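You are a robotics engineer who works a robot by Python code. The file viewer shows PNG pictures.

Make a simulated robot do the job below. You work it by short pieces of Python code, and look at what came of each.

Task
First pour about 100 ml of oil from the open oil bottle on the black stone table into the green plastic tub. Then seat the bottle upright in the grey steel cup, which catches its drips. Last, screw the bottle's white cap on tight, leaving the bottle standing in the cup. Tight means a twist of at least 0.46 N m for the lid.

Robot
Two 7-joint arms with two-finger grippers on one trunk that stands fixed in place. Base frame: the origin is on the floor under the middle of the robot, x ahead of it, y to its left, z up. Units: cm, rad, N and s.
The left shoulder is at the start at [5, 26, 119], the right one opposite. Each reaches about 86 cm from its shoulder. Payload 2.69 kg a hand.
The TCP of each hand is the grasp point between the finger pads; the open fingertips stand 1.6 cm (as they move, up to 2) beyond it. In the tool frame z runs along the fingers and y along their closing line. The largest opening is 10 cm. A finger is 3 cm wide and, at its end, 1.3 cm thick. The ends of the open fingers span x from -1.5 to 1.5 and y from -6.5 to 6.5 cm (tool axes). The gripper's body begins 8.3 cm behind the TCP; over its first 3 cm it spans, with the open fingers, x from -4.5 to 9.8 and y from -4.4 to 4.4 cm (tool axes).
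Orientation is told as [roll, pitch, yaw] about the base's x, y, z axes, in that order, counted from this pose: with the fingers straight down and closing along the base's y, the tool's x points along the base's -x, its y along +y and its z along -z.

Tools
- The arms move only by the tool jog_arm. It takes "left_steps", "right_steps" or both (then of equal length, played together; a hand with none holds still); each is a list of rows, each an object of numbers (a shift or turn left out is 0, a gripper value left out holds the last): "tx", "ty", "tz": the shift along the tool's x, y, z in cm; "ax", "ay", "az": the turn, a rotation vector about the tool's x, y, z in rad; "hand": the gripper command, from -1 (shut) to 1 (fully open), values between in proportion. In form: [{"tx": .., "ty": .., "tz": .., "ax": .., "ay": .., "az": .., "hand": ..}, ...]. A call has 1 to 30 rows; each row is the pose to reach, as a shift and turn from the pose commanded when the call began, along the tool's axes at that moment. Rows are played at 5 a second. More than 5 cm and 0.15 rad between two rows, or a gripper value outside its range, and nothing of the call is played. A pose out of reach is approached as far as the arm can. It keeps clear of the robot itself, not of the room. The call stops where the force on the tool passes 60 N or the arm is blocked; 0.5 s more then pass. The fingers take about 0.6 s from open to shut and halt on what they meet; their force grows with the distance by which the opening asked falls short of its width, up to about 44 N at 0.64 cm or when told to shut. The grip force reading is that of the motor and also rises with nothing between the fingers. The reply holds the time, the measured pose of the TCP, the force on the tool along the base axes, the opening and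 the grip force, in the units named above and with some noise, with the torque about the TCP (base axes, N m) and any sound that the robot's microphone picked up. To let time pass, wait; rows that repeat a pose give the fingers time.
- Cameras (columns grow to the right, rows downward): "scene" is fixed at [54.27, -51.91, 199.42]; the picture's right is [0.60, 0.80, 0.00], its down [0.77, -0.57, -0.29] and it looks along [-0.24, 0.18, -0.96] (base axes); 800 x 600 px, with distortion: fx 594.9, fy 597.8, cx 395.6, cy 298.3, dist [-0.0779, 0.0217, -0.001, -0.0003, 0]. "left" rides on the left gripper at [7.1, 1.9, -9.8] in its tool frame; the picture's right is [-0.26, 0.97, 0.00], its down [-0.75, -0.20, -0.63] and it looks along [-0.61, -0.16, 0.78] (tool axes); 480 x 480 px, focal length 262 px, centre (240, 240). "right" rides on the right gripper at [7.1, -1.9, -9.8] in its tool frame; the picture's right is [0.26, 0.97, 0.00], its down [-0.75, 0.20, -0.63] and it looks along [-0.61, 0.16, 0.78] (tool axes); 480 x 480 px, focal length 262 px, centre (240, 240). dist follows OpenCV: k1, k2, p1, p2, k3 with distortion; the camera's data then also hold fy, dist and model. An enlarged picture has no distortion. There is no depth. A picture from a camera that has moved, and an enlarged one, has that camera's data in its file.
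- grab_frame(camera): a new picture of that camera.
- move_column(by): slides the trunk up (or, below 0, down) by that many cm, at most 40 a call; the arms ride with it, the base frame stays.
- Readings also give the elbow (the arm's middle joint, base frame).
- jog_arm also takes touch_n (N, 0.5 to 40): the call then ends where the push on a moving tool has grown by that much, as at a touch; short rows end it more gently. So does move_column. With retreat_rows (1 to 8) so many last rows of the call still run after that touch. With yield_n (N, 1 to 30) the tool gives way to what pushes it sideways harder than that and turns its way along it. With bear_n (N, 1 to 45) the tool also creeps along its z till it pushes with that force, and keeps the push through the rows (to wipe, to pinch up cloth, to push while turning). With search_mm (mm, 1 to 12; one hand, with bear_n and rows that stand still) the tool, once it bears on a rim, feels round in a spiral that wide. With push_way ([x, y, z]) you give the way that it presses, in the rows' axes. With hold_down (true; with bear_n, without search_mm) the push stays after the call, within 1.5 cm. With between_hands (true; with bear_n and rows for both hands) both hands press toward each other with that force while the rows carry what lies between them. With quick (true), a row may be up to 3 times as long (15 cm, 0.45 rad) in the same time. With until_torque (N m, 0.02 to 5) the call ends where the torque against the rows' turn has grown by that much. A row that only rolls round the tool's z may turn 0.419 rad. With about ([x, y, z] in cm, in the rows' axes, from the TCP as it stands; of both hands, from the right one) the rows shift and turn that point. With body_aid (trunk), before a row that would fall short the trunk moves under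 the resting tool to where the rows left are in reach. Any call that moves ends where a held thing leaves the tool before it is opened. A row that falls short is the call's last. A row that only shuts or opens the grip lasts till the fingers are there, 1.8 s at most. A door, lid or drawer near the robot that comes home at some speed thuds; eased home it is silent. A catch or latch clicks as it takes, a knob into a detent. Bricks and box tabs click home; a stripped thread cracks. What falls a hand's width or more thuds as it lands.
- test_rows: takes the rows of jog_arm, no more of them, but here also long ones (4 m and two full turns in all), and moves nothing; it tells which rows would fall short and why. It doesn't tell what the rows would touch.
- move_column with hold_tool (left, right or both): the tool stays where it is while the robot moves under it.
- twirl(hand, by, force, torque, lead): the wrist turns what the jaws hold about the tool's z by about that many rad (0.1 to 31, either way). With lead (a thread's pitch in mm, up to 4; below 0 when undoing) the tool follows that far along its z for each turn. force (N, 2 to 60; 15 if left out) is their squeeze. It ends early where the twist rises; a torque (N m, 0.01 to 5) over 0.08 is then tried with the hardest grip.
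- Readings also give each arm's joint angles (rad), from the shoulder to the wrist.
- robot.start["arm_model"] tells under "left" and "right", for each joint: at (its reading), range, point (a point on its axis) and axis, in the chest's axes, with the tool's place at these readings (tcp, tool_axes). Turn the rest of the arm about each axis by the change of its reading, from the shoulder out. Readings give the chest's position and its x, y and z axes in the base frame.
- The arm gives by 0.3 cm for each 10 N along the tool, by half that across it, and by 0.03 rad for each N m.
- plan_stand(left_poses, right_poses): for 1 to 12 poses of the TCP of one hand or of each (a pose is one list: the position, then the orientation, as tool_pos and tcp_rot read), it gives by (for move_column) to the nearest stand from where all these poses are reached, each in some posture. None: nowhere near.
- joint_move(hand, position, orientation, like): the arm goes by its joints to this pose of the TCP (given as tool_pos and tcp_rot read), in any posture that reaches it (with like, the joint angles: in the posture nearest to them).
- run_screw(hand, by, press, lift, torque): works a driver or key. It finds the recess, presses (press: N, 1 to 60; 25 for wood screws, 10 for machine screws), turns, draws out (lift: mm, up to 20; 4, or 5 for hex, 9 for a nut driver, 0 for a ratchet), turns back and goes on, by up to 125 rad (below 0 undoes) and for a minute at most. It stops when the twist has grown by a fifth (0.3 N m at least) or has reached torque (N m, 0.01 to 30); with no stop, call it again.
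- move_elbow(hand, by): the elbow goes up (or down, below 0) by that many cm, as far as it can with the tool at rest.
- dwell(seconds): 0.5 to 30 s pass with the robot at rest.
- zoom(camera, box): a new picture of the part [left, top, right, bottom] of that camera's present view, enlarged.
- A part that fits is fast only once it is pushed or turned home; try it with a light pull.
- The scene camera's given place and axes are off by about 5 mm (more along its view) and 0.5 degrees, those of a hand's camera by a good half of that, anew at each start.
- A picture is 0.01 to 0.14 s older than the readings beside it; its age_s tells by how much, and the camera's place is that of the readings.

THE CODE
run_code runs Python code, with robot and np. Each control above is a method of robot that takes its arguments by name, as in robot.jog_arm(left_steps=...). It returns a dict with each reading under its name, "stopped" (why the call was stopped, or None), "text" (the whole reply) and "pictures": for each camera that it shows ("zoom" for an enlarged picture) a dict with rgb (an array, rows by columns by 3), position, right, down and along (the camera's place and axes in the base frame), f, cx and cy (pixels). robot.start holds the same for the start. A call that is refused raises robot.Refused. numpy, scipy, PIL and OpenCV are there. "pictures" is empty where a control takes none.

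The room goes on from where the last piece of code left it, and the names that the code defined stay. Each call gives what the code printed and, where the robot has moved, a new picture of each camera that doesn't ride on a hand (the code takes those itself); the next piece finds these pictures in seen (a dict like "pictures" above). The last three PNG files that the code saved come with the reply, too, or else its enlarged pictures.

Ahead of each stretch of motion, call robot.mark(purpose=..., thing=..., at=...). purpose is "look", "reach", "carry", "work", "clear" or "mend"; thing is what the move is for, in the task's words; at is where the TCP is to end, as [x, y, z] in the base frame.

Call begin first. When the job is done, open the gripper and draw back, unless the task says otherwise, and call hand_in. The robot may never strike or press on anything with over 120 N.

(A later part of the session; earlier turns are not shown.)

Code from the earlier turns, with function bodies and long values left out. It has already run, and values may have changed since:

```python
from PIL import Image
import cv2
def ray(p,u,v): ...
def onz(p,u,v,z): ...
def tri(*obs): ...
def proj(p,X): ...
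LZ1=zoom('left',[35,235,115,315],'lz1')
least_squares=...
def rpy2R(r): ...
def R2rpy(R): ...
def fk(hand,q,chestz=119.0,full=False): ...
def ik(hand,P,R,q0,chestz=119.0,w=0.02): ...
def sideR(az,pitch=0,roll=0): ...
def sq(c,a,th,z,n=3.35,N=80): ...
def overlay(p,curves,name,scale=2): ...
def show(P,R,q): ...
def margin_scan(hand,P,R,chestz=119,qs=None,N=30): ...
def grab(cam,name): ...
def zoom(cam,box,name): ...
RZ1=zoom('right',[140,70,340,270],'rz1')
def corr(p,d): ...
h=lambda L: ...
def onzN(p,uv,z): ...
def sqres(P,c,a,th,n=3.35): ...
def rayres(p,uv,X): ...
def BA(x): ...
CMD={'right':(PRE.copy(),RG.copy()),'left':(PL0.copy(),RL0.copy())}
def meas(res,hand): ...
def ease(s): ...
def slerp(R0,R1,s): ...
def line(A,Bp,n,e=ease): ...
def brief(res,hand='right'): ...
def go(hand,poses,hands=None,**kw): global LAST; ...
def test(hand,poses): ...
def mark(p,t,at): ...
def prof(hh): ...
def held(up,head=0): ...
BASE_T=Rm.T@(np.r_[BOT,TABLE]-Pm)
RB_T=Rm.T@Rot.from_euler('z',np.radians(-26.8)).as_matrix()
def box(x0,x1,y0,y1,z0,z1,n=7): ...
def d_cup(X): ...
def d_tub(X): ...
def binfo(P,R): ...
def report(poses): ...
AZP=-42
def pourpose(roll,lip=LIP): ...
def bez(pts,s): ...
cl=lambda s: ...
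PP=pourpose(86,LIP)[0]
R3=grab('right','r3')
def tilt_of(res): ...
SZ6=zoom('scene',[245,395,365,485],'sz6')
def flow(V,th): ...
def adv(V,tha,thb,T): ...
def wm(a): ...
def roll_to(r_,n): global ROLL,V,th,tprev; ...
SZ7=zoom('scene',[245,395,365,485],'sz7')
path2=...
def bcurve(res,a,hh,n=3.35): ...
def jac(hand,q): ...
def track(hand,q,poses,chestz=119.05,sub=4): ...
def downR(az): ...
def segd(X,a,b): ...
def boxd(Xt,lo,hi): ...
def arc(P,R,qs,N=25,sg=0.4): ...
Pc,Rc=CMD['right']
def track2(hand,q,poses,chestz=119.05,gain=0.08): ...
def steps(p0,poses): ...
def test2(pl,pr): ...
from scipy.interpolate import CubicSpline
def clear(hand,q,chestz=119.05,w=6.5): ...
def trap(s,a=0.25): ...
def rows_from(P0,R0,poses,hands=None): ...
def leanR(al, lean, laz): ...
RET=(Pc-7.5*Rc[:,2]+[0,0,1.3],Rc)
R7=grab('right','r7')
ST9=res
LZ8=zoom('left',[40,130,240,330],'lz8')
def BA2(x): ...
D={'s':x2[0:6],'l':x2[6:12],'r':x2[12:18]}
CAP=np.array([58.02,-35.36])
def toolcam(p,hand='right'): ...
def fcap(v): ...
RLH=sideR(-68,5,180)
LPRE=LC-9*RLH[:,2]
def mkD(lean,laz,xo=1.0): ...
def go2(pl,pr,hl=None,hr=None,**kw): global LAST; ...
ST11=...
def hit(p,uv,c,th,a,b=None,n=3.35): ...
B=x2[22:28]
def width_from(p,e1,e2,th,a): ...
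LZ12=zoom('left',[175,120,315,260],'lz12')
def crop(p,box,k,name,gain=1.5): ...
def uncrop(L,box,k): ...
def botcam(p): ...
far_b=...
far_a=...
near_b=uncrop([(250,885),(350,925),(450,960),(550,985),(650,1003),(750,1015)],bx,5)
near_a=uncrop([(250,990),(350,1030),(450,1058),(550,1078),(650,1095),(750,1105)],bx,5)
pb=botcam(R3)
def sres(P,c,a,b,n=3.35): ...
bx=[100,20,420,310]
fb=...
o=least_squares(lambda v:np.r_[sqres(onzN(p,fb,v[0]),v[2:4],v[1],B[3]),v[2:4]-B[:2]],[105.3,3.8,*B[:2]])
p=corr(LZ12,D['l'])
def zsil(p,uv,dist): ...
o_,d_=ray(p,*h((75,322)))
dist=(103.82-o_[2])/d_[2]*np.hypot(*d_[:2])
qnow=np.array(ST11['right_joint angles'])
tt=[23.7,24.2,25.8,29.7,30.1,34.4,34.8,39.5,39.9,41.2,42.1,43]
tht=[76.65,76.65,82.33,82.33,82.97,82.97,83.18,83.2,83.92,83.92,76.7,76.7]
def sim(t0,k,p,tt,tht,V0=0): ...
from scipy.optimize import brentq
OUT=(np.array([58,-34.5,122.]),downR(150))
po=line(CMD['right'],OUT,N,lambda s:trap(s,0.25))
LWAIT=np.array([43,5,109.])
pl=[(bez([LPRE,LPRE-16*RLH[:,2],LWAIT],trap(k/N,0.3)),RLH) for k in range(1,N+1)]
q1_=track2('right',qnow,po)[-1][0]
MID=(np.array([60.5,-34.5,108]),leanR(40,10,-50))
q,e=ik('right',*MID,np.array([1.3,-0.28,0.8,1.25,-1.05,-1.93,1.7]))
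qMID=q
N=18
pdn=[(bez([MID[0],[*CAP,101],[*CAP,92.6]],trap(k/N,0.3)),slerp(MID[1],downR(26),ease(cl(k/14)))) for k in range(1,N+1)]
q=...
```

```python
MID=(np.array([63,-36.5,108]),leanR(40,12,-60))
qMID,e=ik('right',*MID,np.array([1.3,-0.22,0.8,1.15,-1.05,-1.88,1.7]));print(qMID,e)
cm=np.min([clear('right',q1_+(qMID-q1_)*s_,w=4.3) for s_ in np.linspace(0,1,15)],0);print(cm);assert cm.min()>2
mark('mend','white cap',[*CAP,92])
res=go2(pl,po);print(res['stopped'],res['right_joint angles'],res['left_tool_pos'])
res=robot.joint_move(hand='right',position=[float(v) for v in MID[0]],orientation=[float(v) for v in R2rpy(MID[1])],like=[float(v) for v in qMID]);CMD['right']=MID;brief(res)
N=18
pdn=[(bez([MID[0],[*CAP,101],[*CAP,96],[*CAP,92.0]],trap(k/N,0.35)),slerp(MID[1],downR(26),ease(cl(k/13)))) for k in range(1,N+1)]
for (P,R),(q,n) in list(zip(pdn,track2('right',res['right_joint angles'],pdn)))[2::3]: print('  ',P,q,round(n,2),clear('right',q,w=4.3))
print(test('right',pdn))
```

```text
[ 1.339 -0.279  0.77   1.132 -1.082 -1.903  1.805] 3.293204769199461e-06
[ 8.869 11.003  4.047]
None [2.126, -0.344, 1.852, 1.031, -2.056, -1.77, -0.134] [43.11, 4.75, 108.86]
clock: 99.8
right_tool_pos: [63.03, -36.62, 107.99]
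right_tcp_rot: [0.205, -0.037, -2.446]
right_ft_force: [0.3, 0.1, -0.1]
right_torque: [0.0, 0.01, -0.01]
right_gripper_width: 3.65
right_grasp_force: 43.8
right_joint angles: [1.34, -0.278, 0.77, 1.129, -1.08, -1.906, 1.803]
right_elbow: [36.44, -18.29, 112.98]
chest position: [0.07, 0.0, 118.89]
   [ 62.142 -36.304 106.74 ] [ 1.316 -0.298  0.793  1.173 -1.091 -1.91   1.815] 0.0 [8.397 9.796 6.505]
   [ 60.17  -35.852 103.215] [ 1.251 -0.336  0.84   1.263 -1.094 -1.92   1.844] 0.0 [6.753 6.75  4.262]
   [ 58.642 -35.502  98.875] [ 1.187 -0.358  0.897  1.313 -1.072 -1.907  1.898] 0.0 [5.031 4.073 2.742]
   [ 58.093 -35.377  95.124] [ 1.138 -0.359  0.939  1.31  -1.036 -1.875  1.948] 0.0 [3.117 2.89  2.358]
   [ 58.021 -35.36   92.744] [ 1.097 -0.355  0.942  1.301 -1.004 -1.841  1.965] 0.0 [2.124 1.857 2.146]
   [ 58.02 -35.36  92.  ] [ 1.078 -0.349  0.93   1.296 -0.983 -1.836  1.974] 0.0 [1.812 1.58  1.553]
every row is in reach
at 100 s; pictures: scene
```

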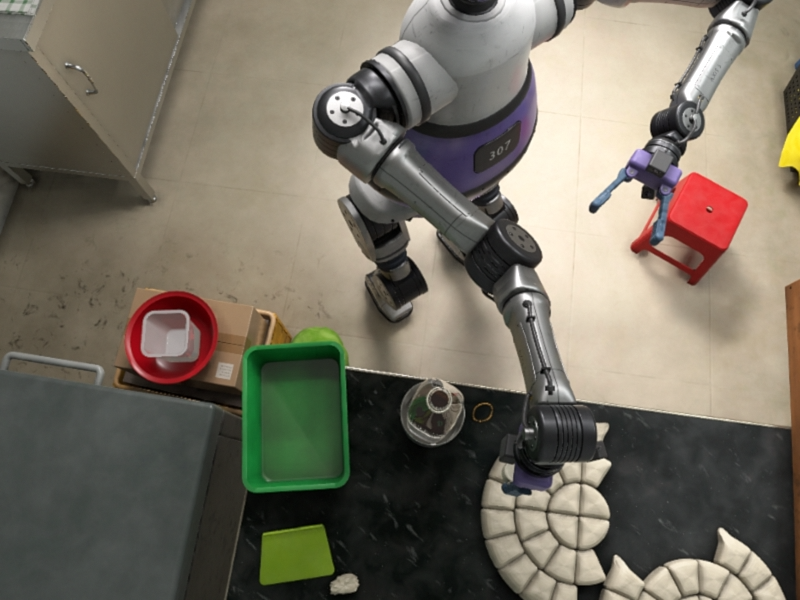

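```python
CD=(np.r_[CAP,91.95],downR(26));pdn[-1]=CD
res=go('right',pdn+[CD,CD],[-1]*19+[0.12]);brief(res);ST12=res
R12=grab('right','r12')
WP=np.array([[*CD[0],-64,90,270],[58.3,-35.3,96.3,-64,89,265],[59.8,-33.5,99.8,-64,74,216],[58.5,-30.0,104,-62,50,148],[51.8,-29.6,107,-60,27,67],[*RET[0],-68,18,0]])
from scipy.interpolate import PchipInterpolator
kn=[0,0.11,0.28,0.5,0.77,1];cs=CubicSpline(kn,WP[:,:3],bc_type='natural');ps=PchipInterpolator(kn,WP[:,3:]);N=30;pathE=[]
for k in range(1,N+1):
    s_=trap(k/N,0.12);pathE.append((cs(s_),slerp(np.eye(3),Rc@sideR(-68,18).T,cl((k-22)/8))@sideR(*ps(s_))))
tr=track2('right',res['right_joint angles'],pathE)
for i,((P,R),(q,n)) in enumerate(zip(pathE,tr)):
    if i%3==2: print('  ',P,q,round(n,2),clear('right',q,w=4.8 if i<18 else 6.5))
print(steps(CD,pathE),test('right',pathE))
```

```text
clock: 104.2
right_tool_pos: [58.1, -35.4, 92.13]
right_tcp_rot: [0.001, -0.001, -2.693]
right_ft_force: [-0.1, -0.5, 0.5]
right_mean force: [-0.25, 0.16, 0.22]
right_torque: [0.0, -0.02, -0.01]
right_gripper_width: 5.6
right_grasp_force: 0.1
right_joint angles: [1.086, -0.354, 0.939, 1.297, -0.995, -1.831, 1.974]
right_elbow: [33.13, -16.21, 105.23]
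right joints allow a turn about the tool's z of: [1.047, -5.061]
chest position: [0.06, 0.0, 118.89]
   [ 58.07  -35.402  93.976] [ 1.102 -0.347  0.91   1.306 -0.994 -1.873  1.949] 0.0 [2.507 2.346 2.312]
   [ 58.701 -34.992  97.619] [ 1.127 -0.349  0.829  1.322 -1.005 -1.913  1.748] 0.0 [4.931 4.185 2.654]
   [ 59.757 -33.612  99.677] [ 1.024 -0.363  0.588  1.391 -0.969 -1.879  1.175] 0.0 [8.41  7.282 2.952]
   [ 59.791 -31.729 101.804] [ 0.899 -0.332  0.304  1.485 -0.931 -1.879  0.659] 0.0 [11.807 11.157  4.184]
   [ 58.5 -30.  104. ] [ 0.782 -0.259  0.03   1.61  -0.919 -1.903  0.113] 0.0 [14.653 14.629  4.94 ]
   [ 56.046 -29.046 105.758] [ 0.684 -0.177 -0.174  1.754 -0.955 -1.924 -0.456] 0.0 [16.692 16.886  4.845]
   [ 52.98  -29.202 106.821] [ 0.588 -0.094 -0.308  1.902 -1.018 -1.921 -1.047] 0.0 [17.368 18.043  5.18 ]
   [ 49.913 -30.686 107.019] [ 0.505 -0.005 -0.378  2.023 -1.068 -1.925 -1.627] 0.0 [17.311 17.898  2.789]
   [ 47.077 -33.13  106.567] [ 0.432  0.063 -0.391  2.09  -1.143 -1.93  -2.169] 0.0 [17.058 16.914  1.242]
   [ 45.899 -34.294 106.291] [ 0.394  0.06  -0.367  2.109 -1.193 -1.91  -2.41 ] 0.0 [17.144 16.33   1.433]
(np.float64(1.4143763636836042), 0.24568719051764787) every row is in reach
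at 104 s; pictures: scene, r12.png
```

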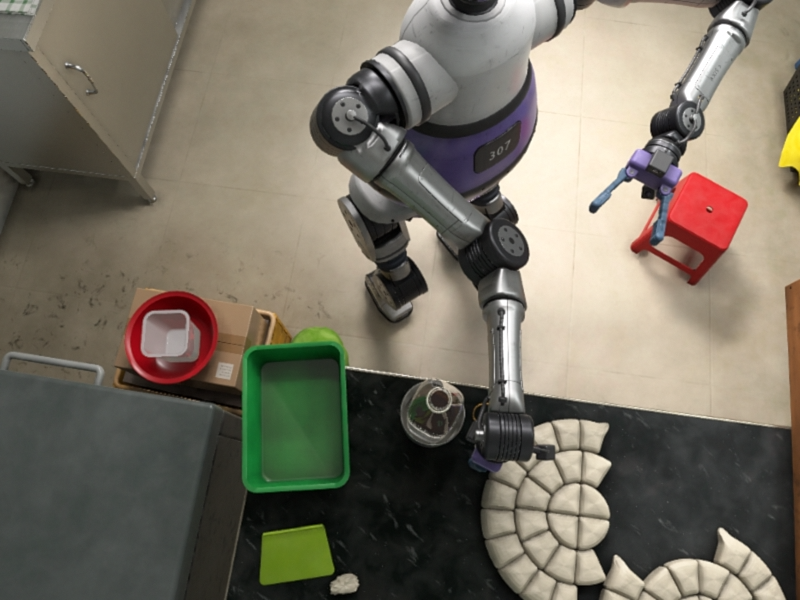

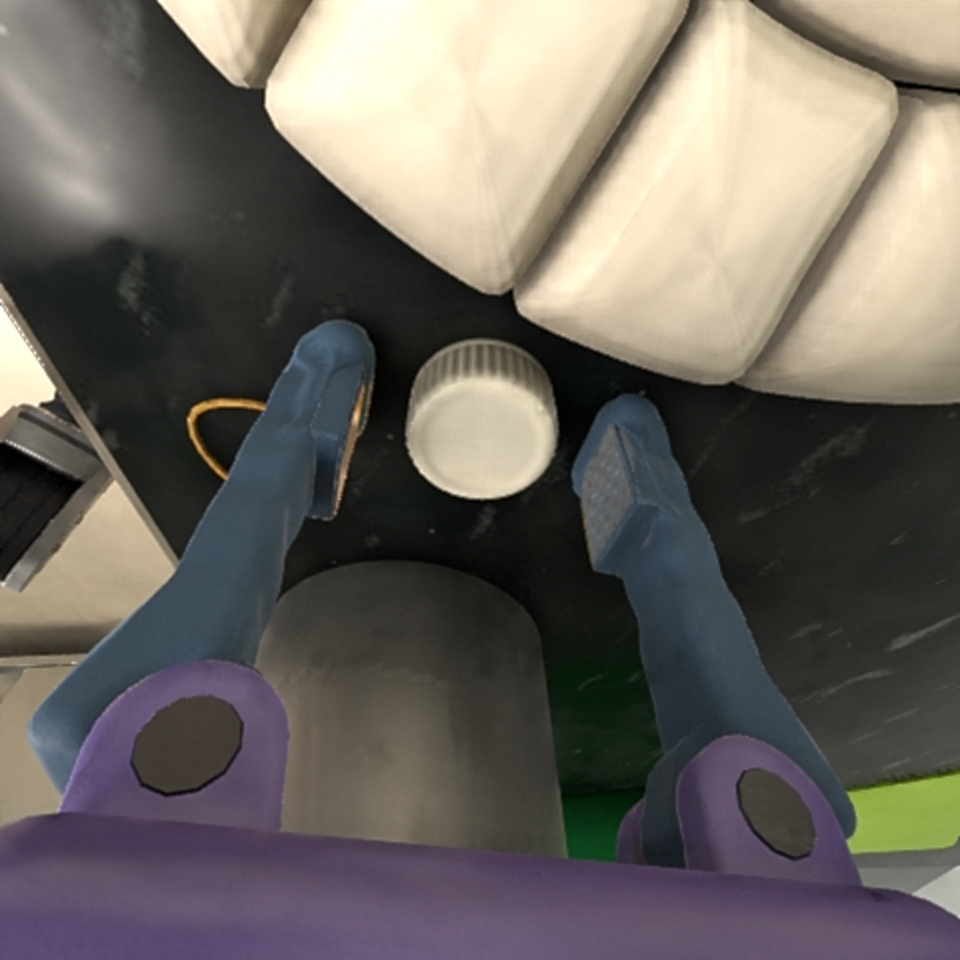

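```python
mark('mend','oil bottle',Pc)
res=go('right',pathE,[0.12]*15+[1]*15,quick=True);brief(res);ST13=res
R13=grab('right','r13');RZ13=zoom('right',[150,80,350,280],'rz13');SZ14=zoom('scene',[390,370,530,475],'sz14')
```

```text
clock: 110.7
right_tool_pos: [45.91, -34.09, 106.34]
right_tcp_rot: [0.034, 1.262, 1.992]
right_ft_force: [0.9, -0.1, 0.5]
right_torque: [0.0, 0.0, -0.05]
right_gripper_width: 10.0
right_grasp_force: 0.1
right_joint angles: [0.356, -0.056, -0.295, 2.11, -1.272, -1.792, -2.456]
right_elbow: [18.45, -23.46, 88.75]
right joints allow a turn about the tool's z of: [0.0, -0.524]
chest position: [0.04, -0.06, 118.92]
at 111 s; pictures: scene, r13.png, rz13.png, sz14.png
```

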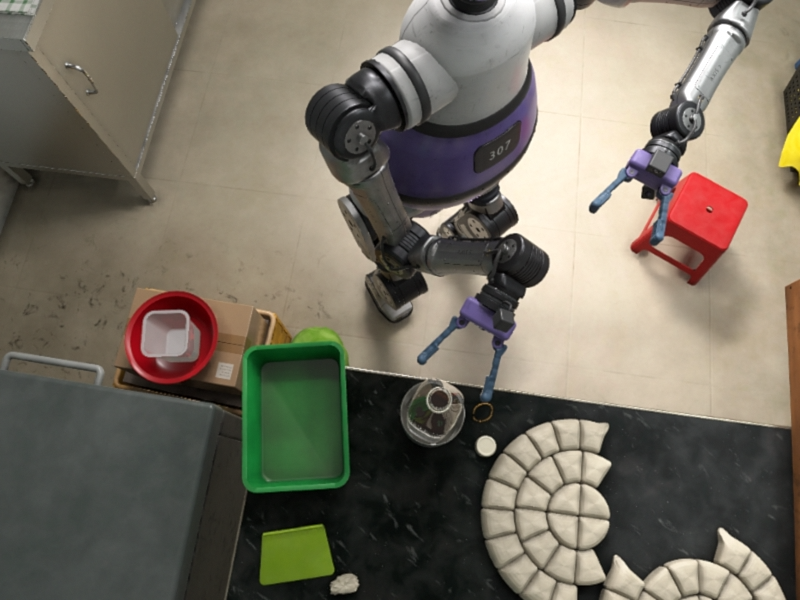

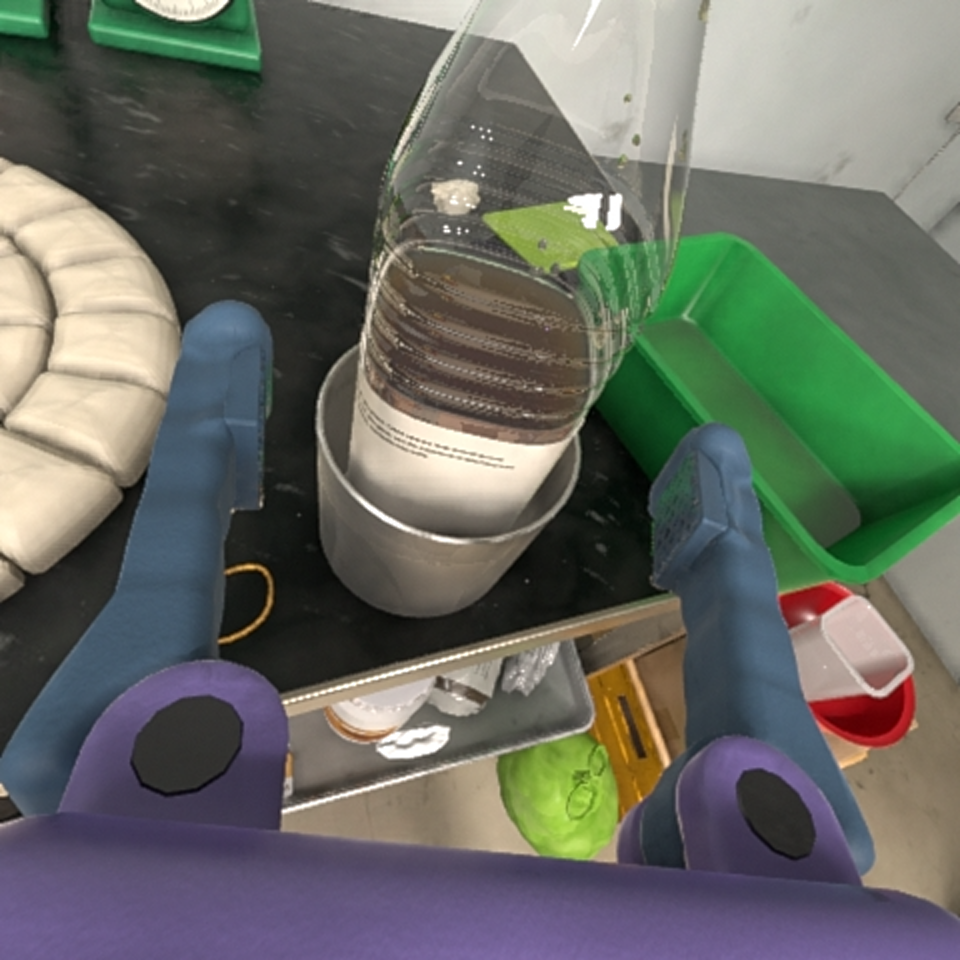

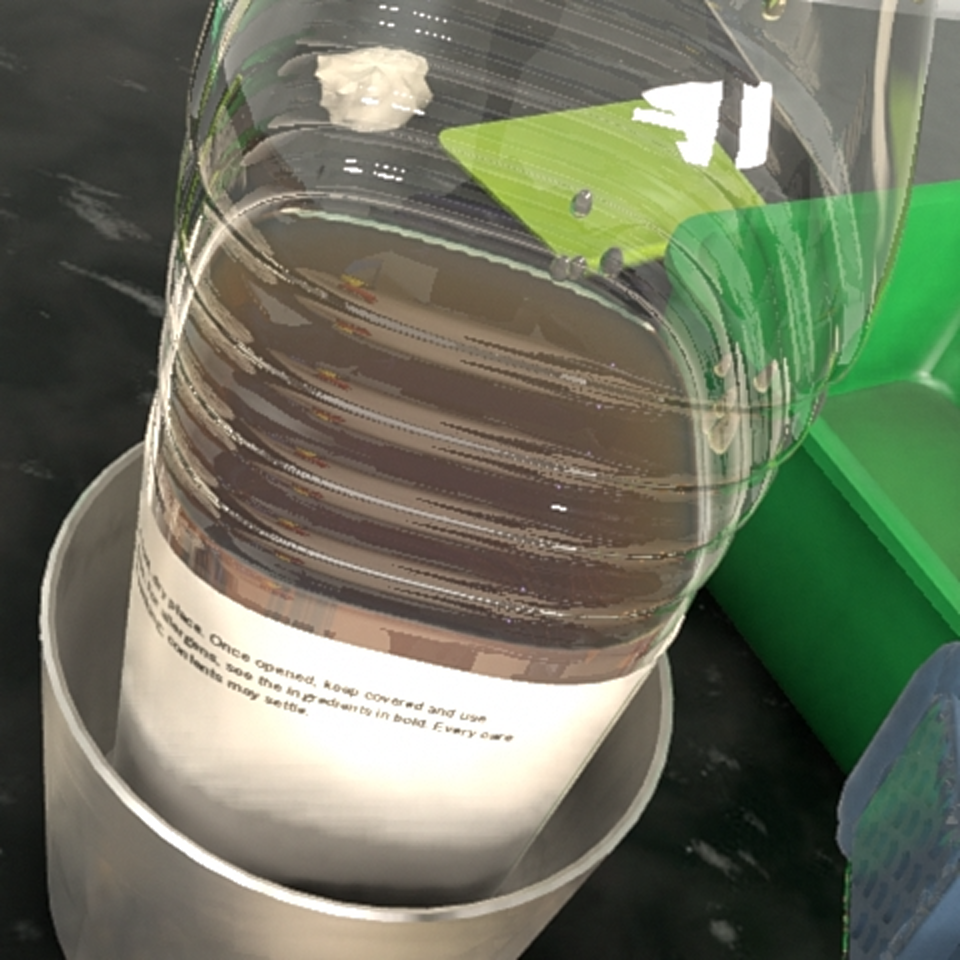

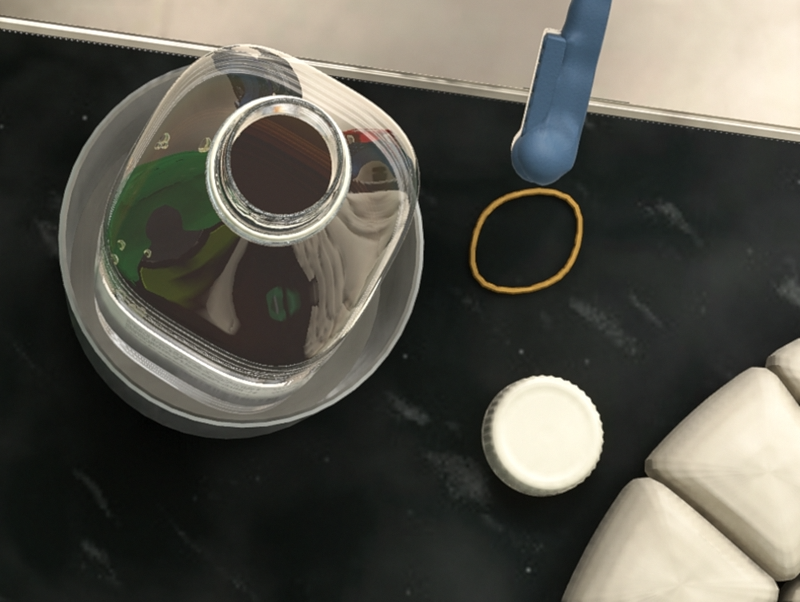

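```python
PG2=np.array([48.53,-40.92,102.68])
res=go('right',line(CMD['right'],(PG2,Rc),8)+[(PG2,Rc)]*2,[1]*9+[0.45]);print(res['right_tool_pos'],res['right_gripper_width'],res['right_grasp_force'],res['right_ft_force'])
if res['right_grasp_force']>18:
    UP=(PG2+[0,0,10.6],Rc)
    res=go('right',line(CMD['right'],UP,12));brief(res)
    W1=[robot.dwell(seconds=1)['right_mean force'][2] for i in range(5)];print(W1,np.mean(W1))
ST14=res
R14=grab('right','r14');RZ14=zoom('right',[130,100,370,340],'rz14')
```

```text
[48.52, -41.02, 102.72] 7.76 29.8 [-0.9, -0.4, -0.2]
clock: 116.7
right_tool_pos: [48.38, -40.91, 113.23]
right_tcp_rot: [0.028, 1.266, 1.985]
right_ft_force: [-0.2, 0.3, -7.2]
right_torque: [-0.07, -0.05, 0.04]
right_gripper_width: 7.76
right_grasp_force: 29.4
right_joint angles: [0.564, -0.024, -0.091, 2.08, -1.155, -1.726, -2.662]
right_elbow: [24.3, -25.16, 92.26]
right joints allow a turn about the tool's z of: [0.698, -0.524]
chest position: [-0.02, -0.04, 119.13]
[-6.77, -6.81, -6.49, -6.83, -6.89] -6.758
at 122 s; pictures: scene, r14.png, rz14.png
```

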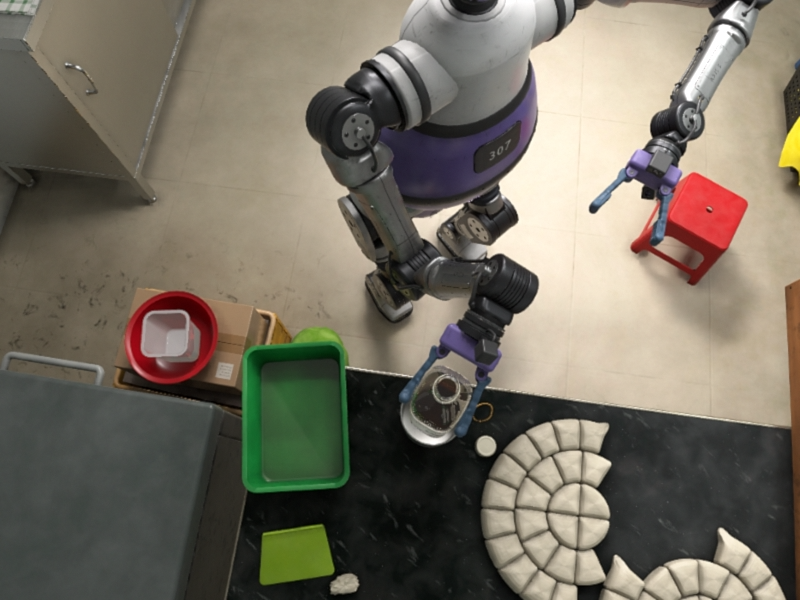

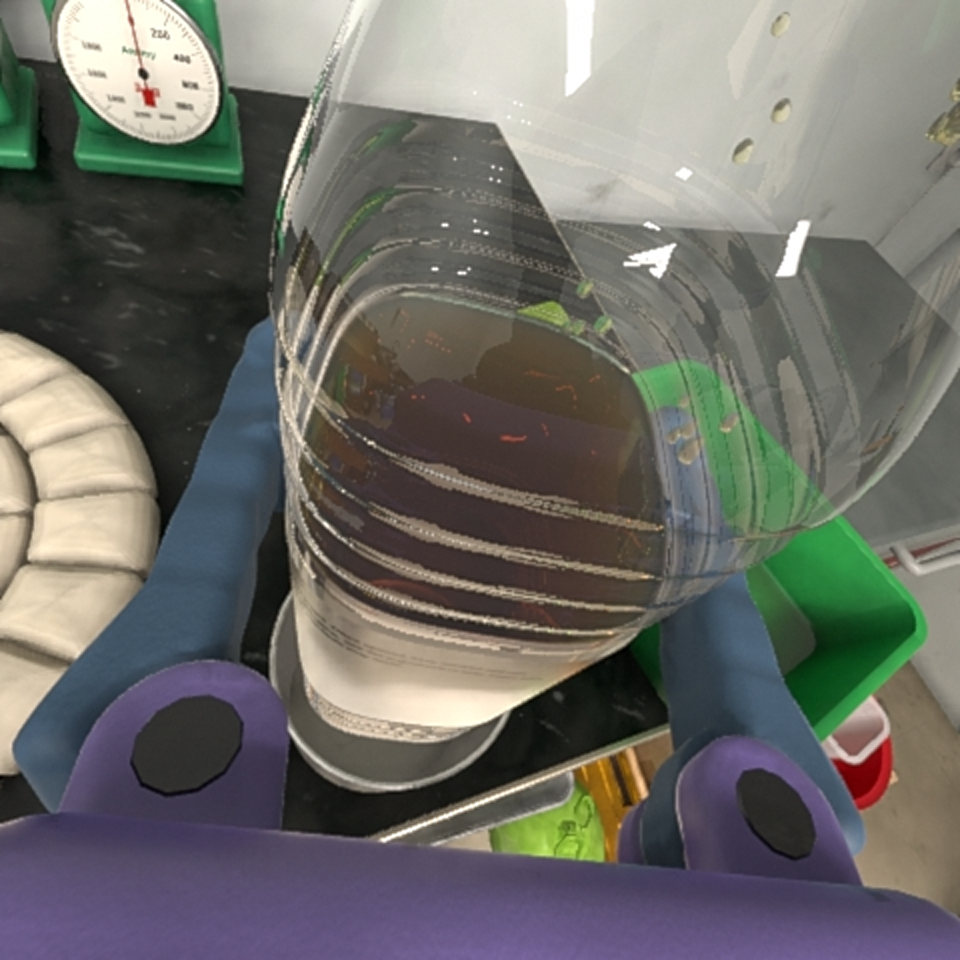

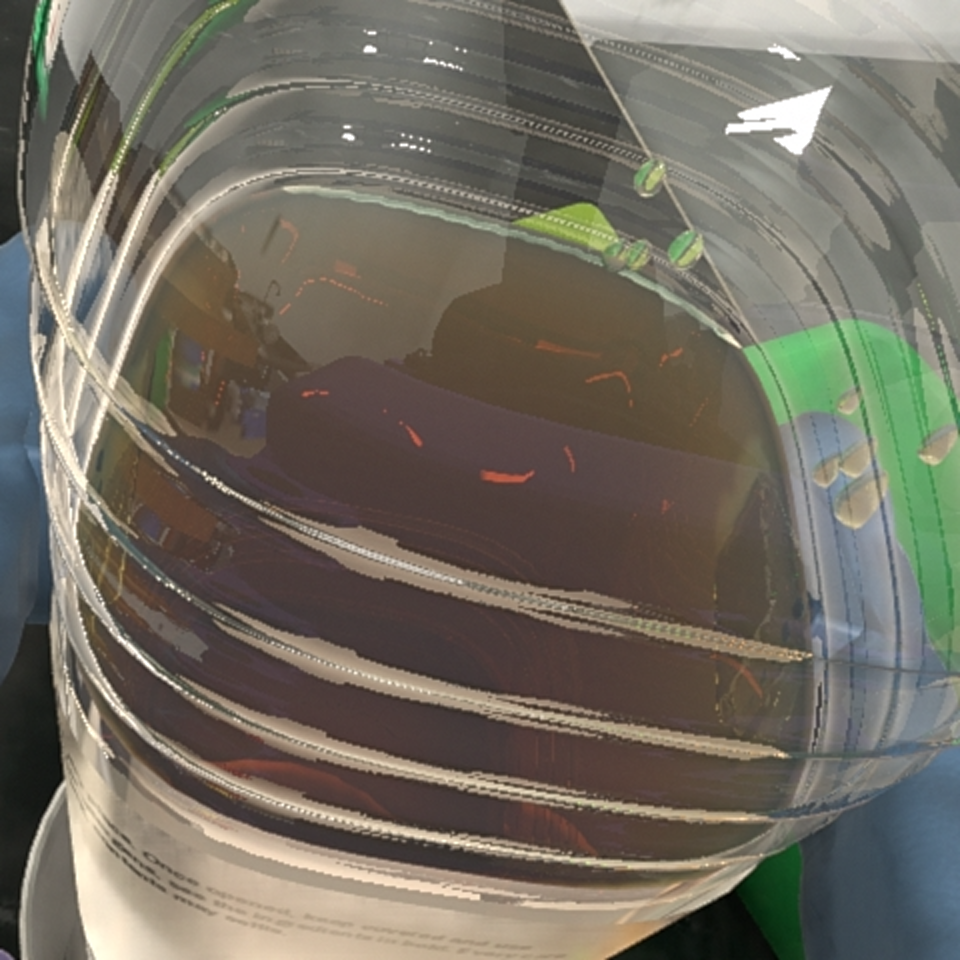

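```python
P81=(PP,sideR(AZP,18,81))
rev=path2[-2::-1]+[P81]
dP=UP[0]-path2[-1][0];dR=UP[1]@path2[-1][1].T
rev=[(P+dP*(1-cl((k+1)/6)),slerp(dR,np.eye(3),cl((k+1)/6))@R) for k,(P,R) in enumerate(rev)]
t=test('right',rev);print(t)
tr=track2('right',ST14['right_joint angles'],rev)
def fore_tub(q):
    pts=fk('right',q,full=True)[2];return d_tub(np.linspace(pts[3],pts[5],30))-4
print(min(fore_tub(q) for q,n in tr))
assert t.startswith('every') and min(fore_tub(q) for q,n in tr)>2
mark('mend','oil into green plastic tub',PP)
res=go('right',rev);brief(res);print(tilt_of(res))
SZ15=zoom('scene',[245,395,365,485],'sz15');R15=grab('right','r15')
```

```text
every row is in reach
8.619924833870522
clock: 128.0
right_tool_pos: [50.07, -53.35, 103.16]
right_tcp_rot: [-1.251, 0.151, 0.888]
right_ft_force: [-0.3, 0.1, -7.4]
right_torque: [-0.19, 0.11, -0.02]
right_gripper_width: 7.76
right_grasp_force: 29.8
right_joint angles: [0.309, -0.037, 0.517, 2.126, -0.323, -1.108, -1.682]
right_elbow: [16.64, -25.68, 88.17]
right joints allow a turn about the tool's z of: [0.0, -2.793]
chest position: [-0.02, -0.05, 119.09]
76.41114124336312
at 129 s; pictures: scene, sz15.png, r15.png
```

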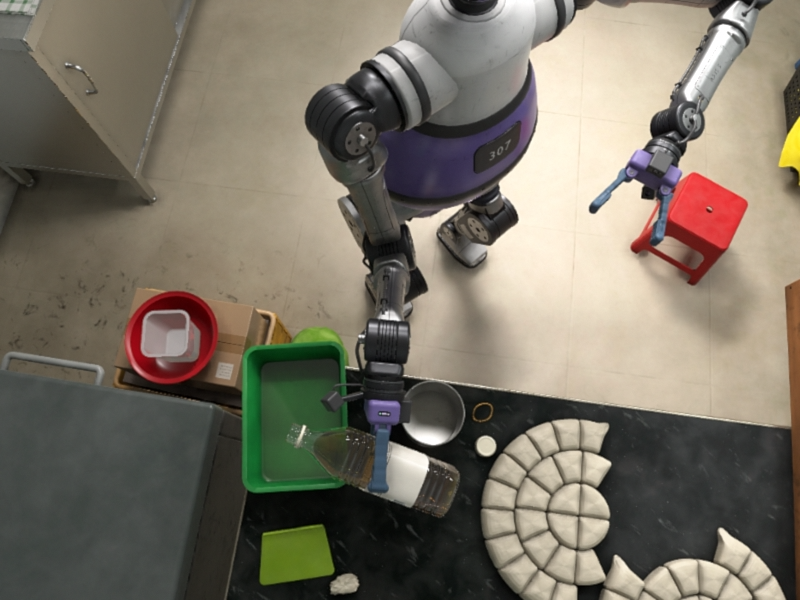

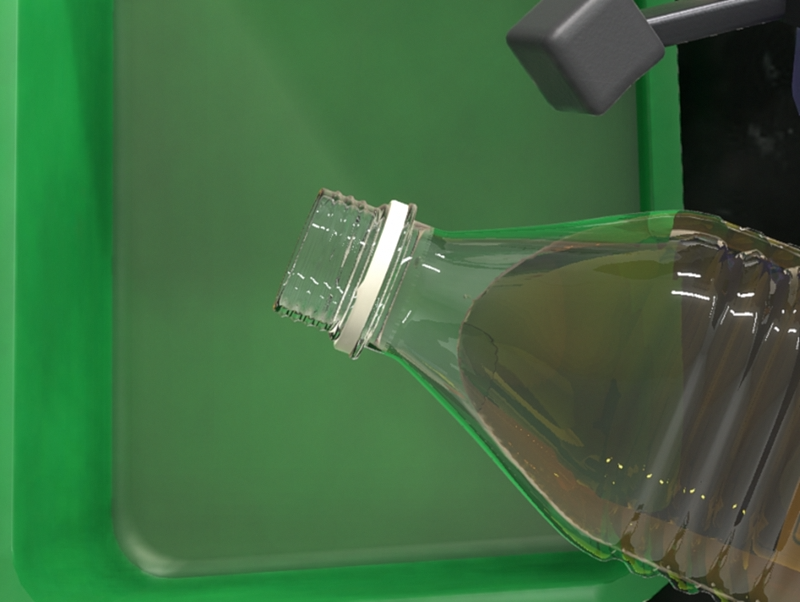

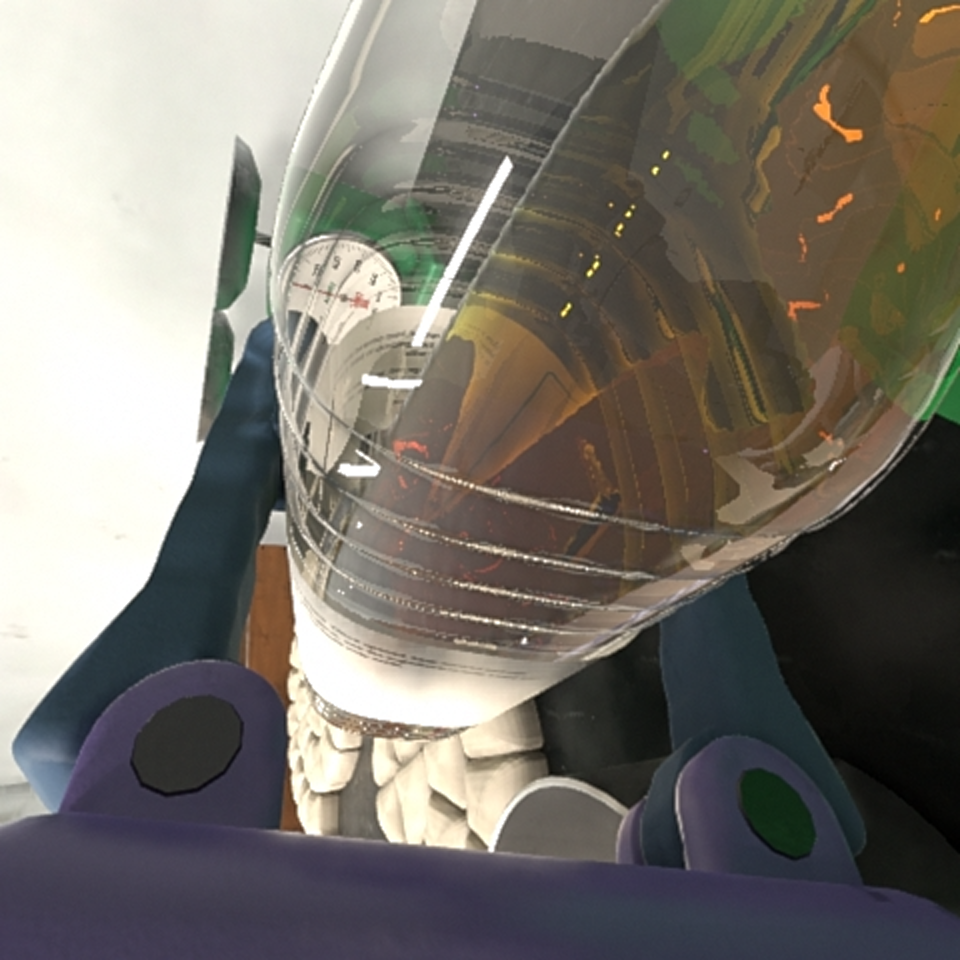

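```python
PT=(PP,sideR(AZP,18,90.2))
burst=line(P81,PT,6)+[PT]*4+line(PT,P81,4)
t=test('right',burst);print(t);assert t.startswith('every')
mark('work','oil into green plastic tub',PP)
t0_=res['clock'];res=go('right',burst);brief(res);print(tilt_of(res))
W2=[robot.dwell(seconds=1)['right_mean force'][2] for i in range(4)];print(W2,np.mean(W2))
SZ16=zoom('scene',[245,395,365,485],'sz16');R16=grab('right','r16')
ims=[cv2.resize(p['rgb'][190:430,330:530],None,fx=2,fy=2,interpolation=cv2.INTER_CUBIC) for p in (SZ6,SZ7,SZ15,SZ16)]
Image.fromarray(np.clip(np.vstack([np.hstack(ims[::2]),np.hstack(ims[1::2])])*1.6,0,255).astype(np.uint8)).save('cmp.png')
```

```text
every row is in reach
clock: 131.8
right_tool_pos: [50.11, -53.27, 103.14]
right_tcp_rot: [-1.251, 0.151, 0.888]
right_ft_force: [0.4, 0.5, -6.7]
right_torque: [-0.18, 0.12, 0.02]
right_gripper_width: 7.76
right_grasp_force: 29.8
right_joint angles: [0.279, 0.016, 0.48, 2.128, -0.319, -1.129, -1.618]
right_elbow: [15.67, -27.22, 87.79]
right joints allow a turn about the tool's z of: [0.175, -2.793]
chest position: [-0.02, -0.05, 119.15]
76.41114124336312
[-6.74, -6.62, -6.89, -6.74] -6.7475000000000005
at 136 s; pictures: scene, sz16.png, r16.png, cmp.png
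```

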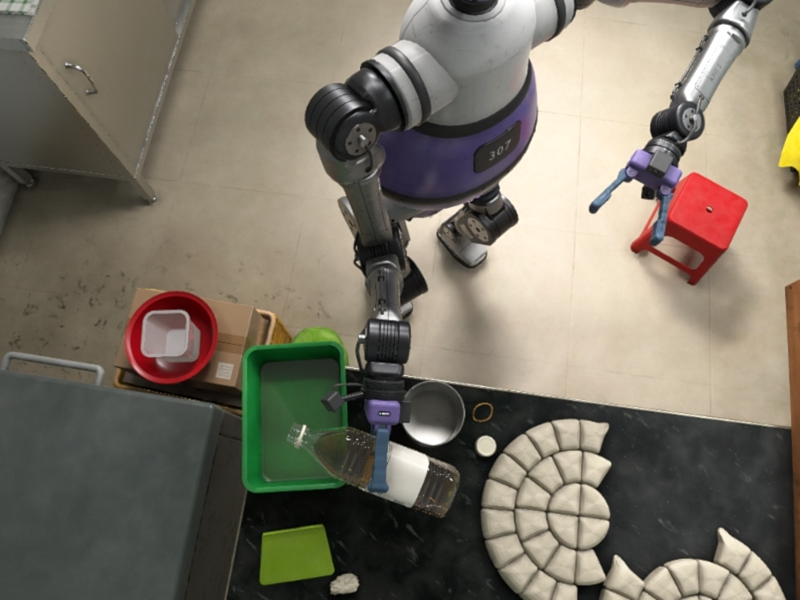

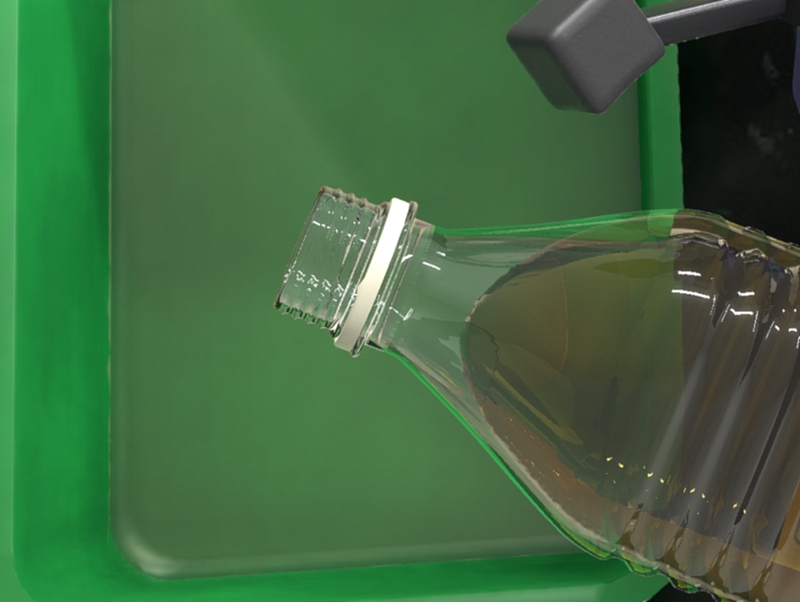

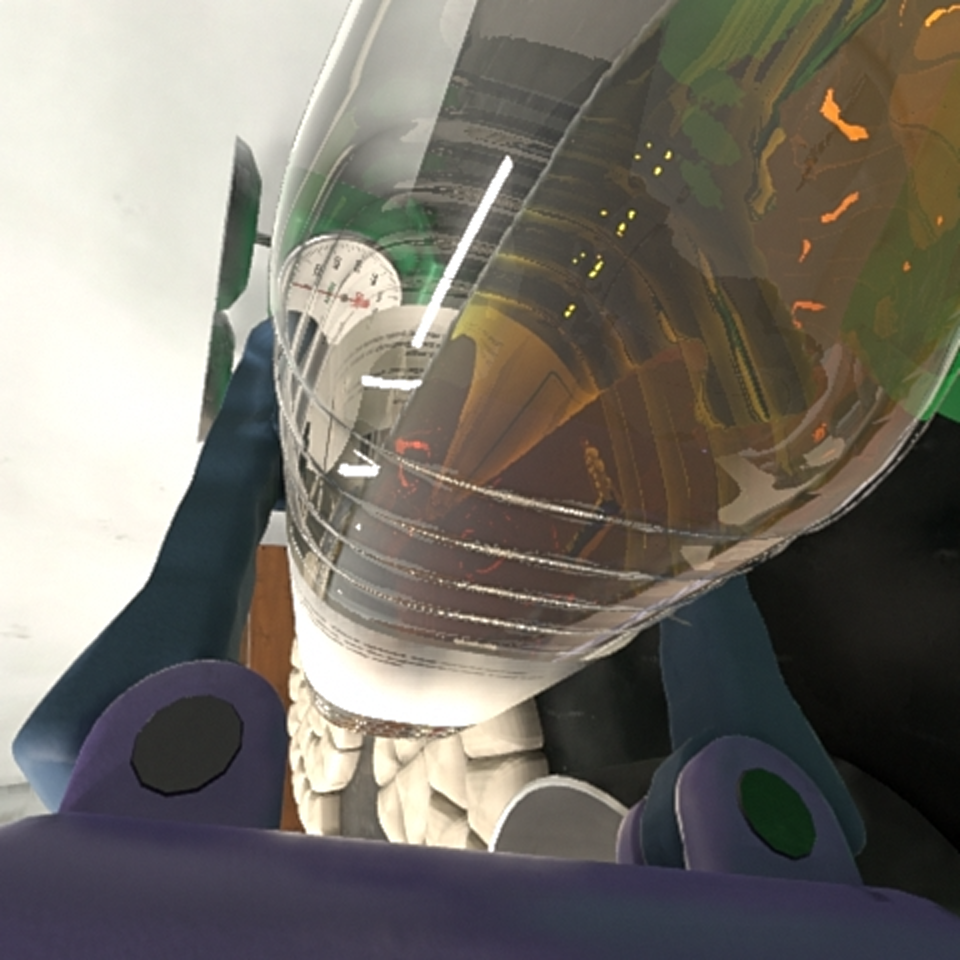

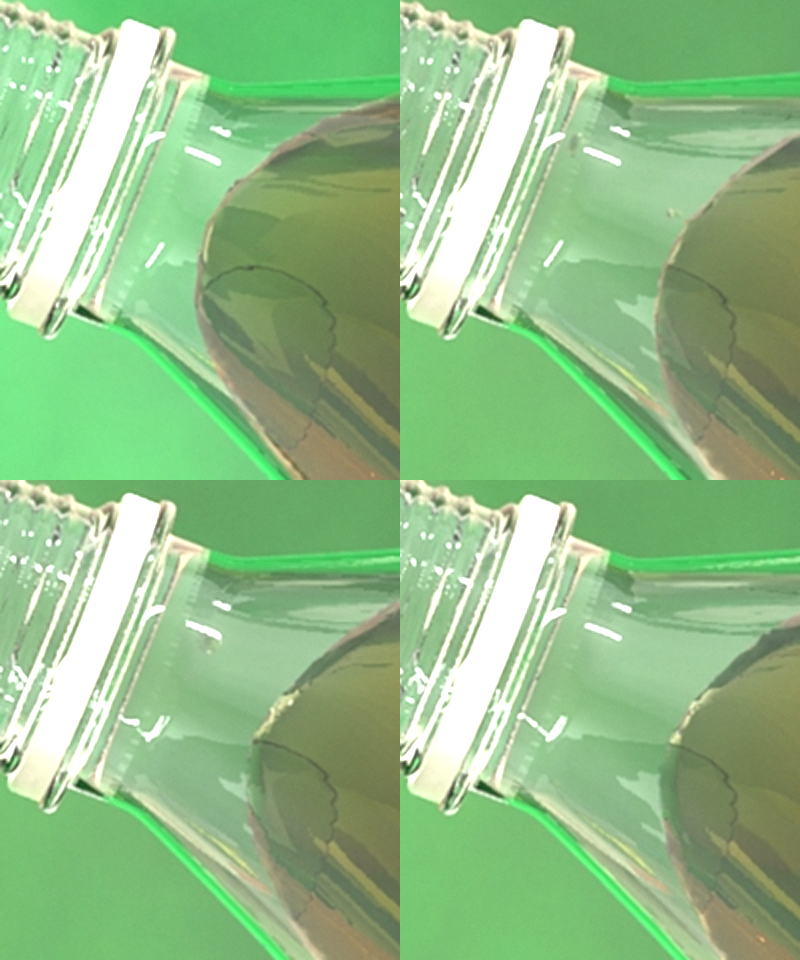

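```python
fwd=rev[-2::-1]+[UP]
t=test('right',fwd+[(PG2,Rc)]);print(t);assert t.startswith('every')
mark('carry','oil bottle into grey steel cup',PG2)
res=go('right',fwd);brief(res);ST17=res
R17=grab('right','r17');RZ17=zoom('right',[130,100,370,340],'rz17');SZ17=zoom('scene',[370,360,500,460],'sz17')
```

```text
every row is in reach
clock: 141.6
right_tool_pos: [48.38, -40.96, 113.3]
right_tcp_rot: [0.015, 1.263, 1.972]
right_ft_force: [0.4, 0.8, -6.9]
right_torque: [-0.07, -0.02, 0.0]
right_gripper_width: 7.76
right_grasp_force: 28.9
right_joint angles: [0.574, 0.072, -0.148, 2.084, -1.091, -1.817, -2.618]
right_elbow: [24.64, -28.15, 92.46]
right joints allow a turn about the tool's z of: [1.222, -0.524]
chest position: [0.09, -0.04, 119.16]
at 142 s; pictures: scene, r17.png, rz17.png, sz17.png
```

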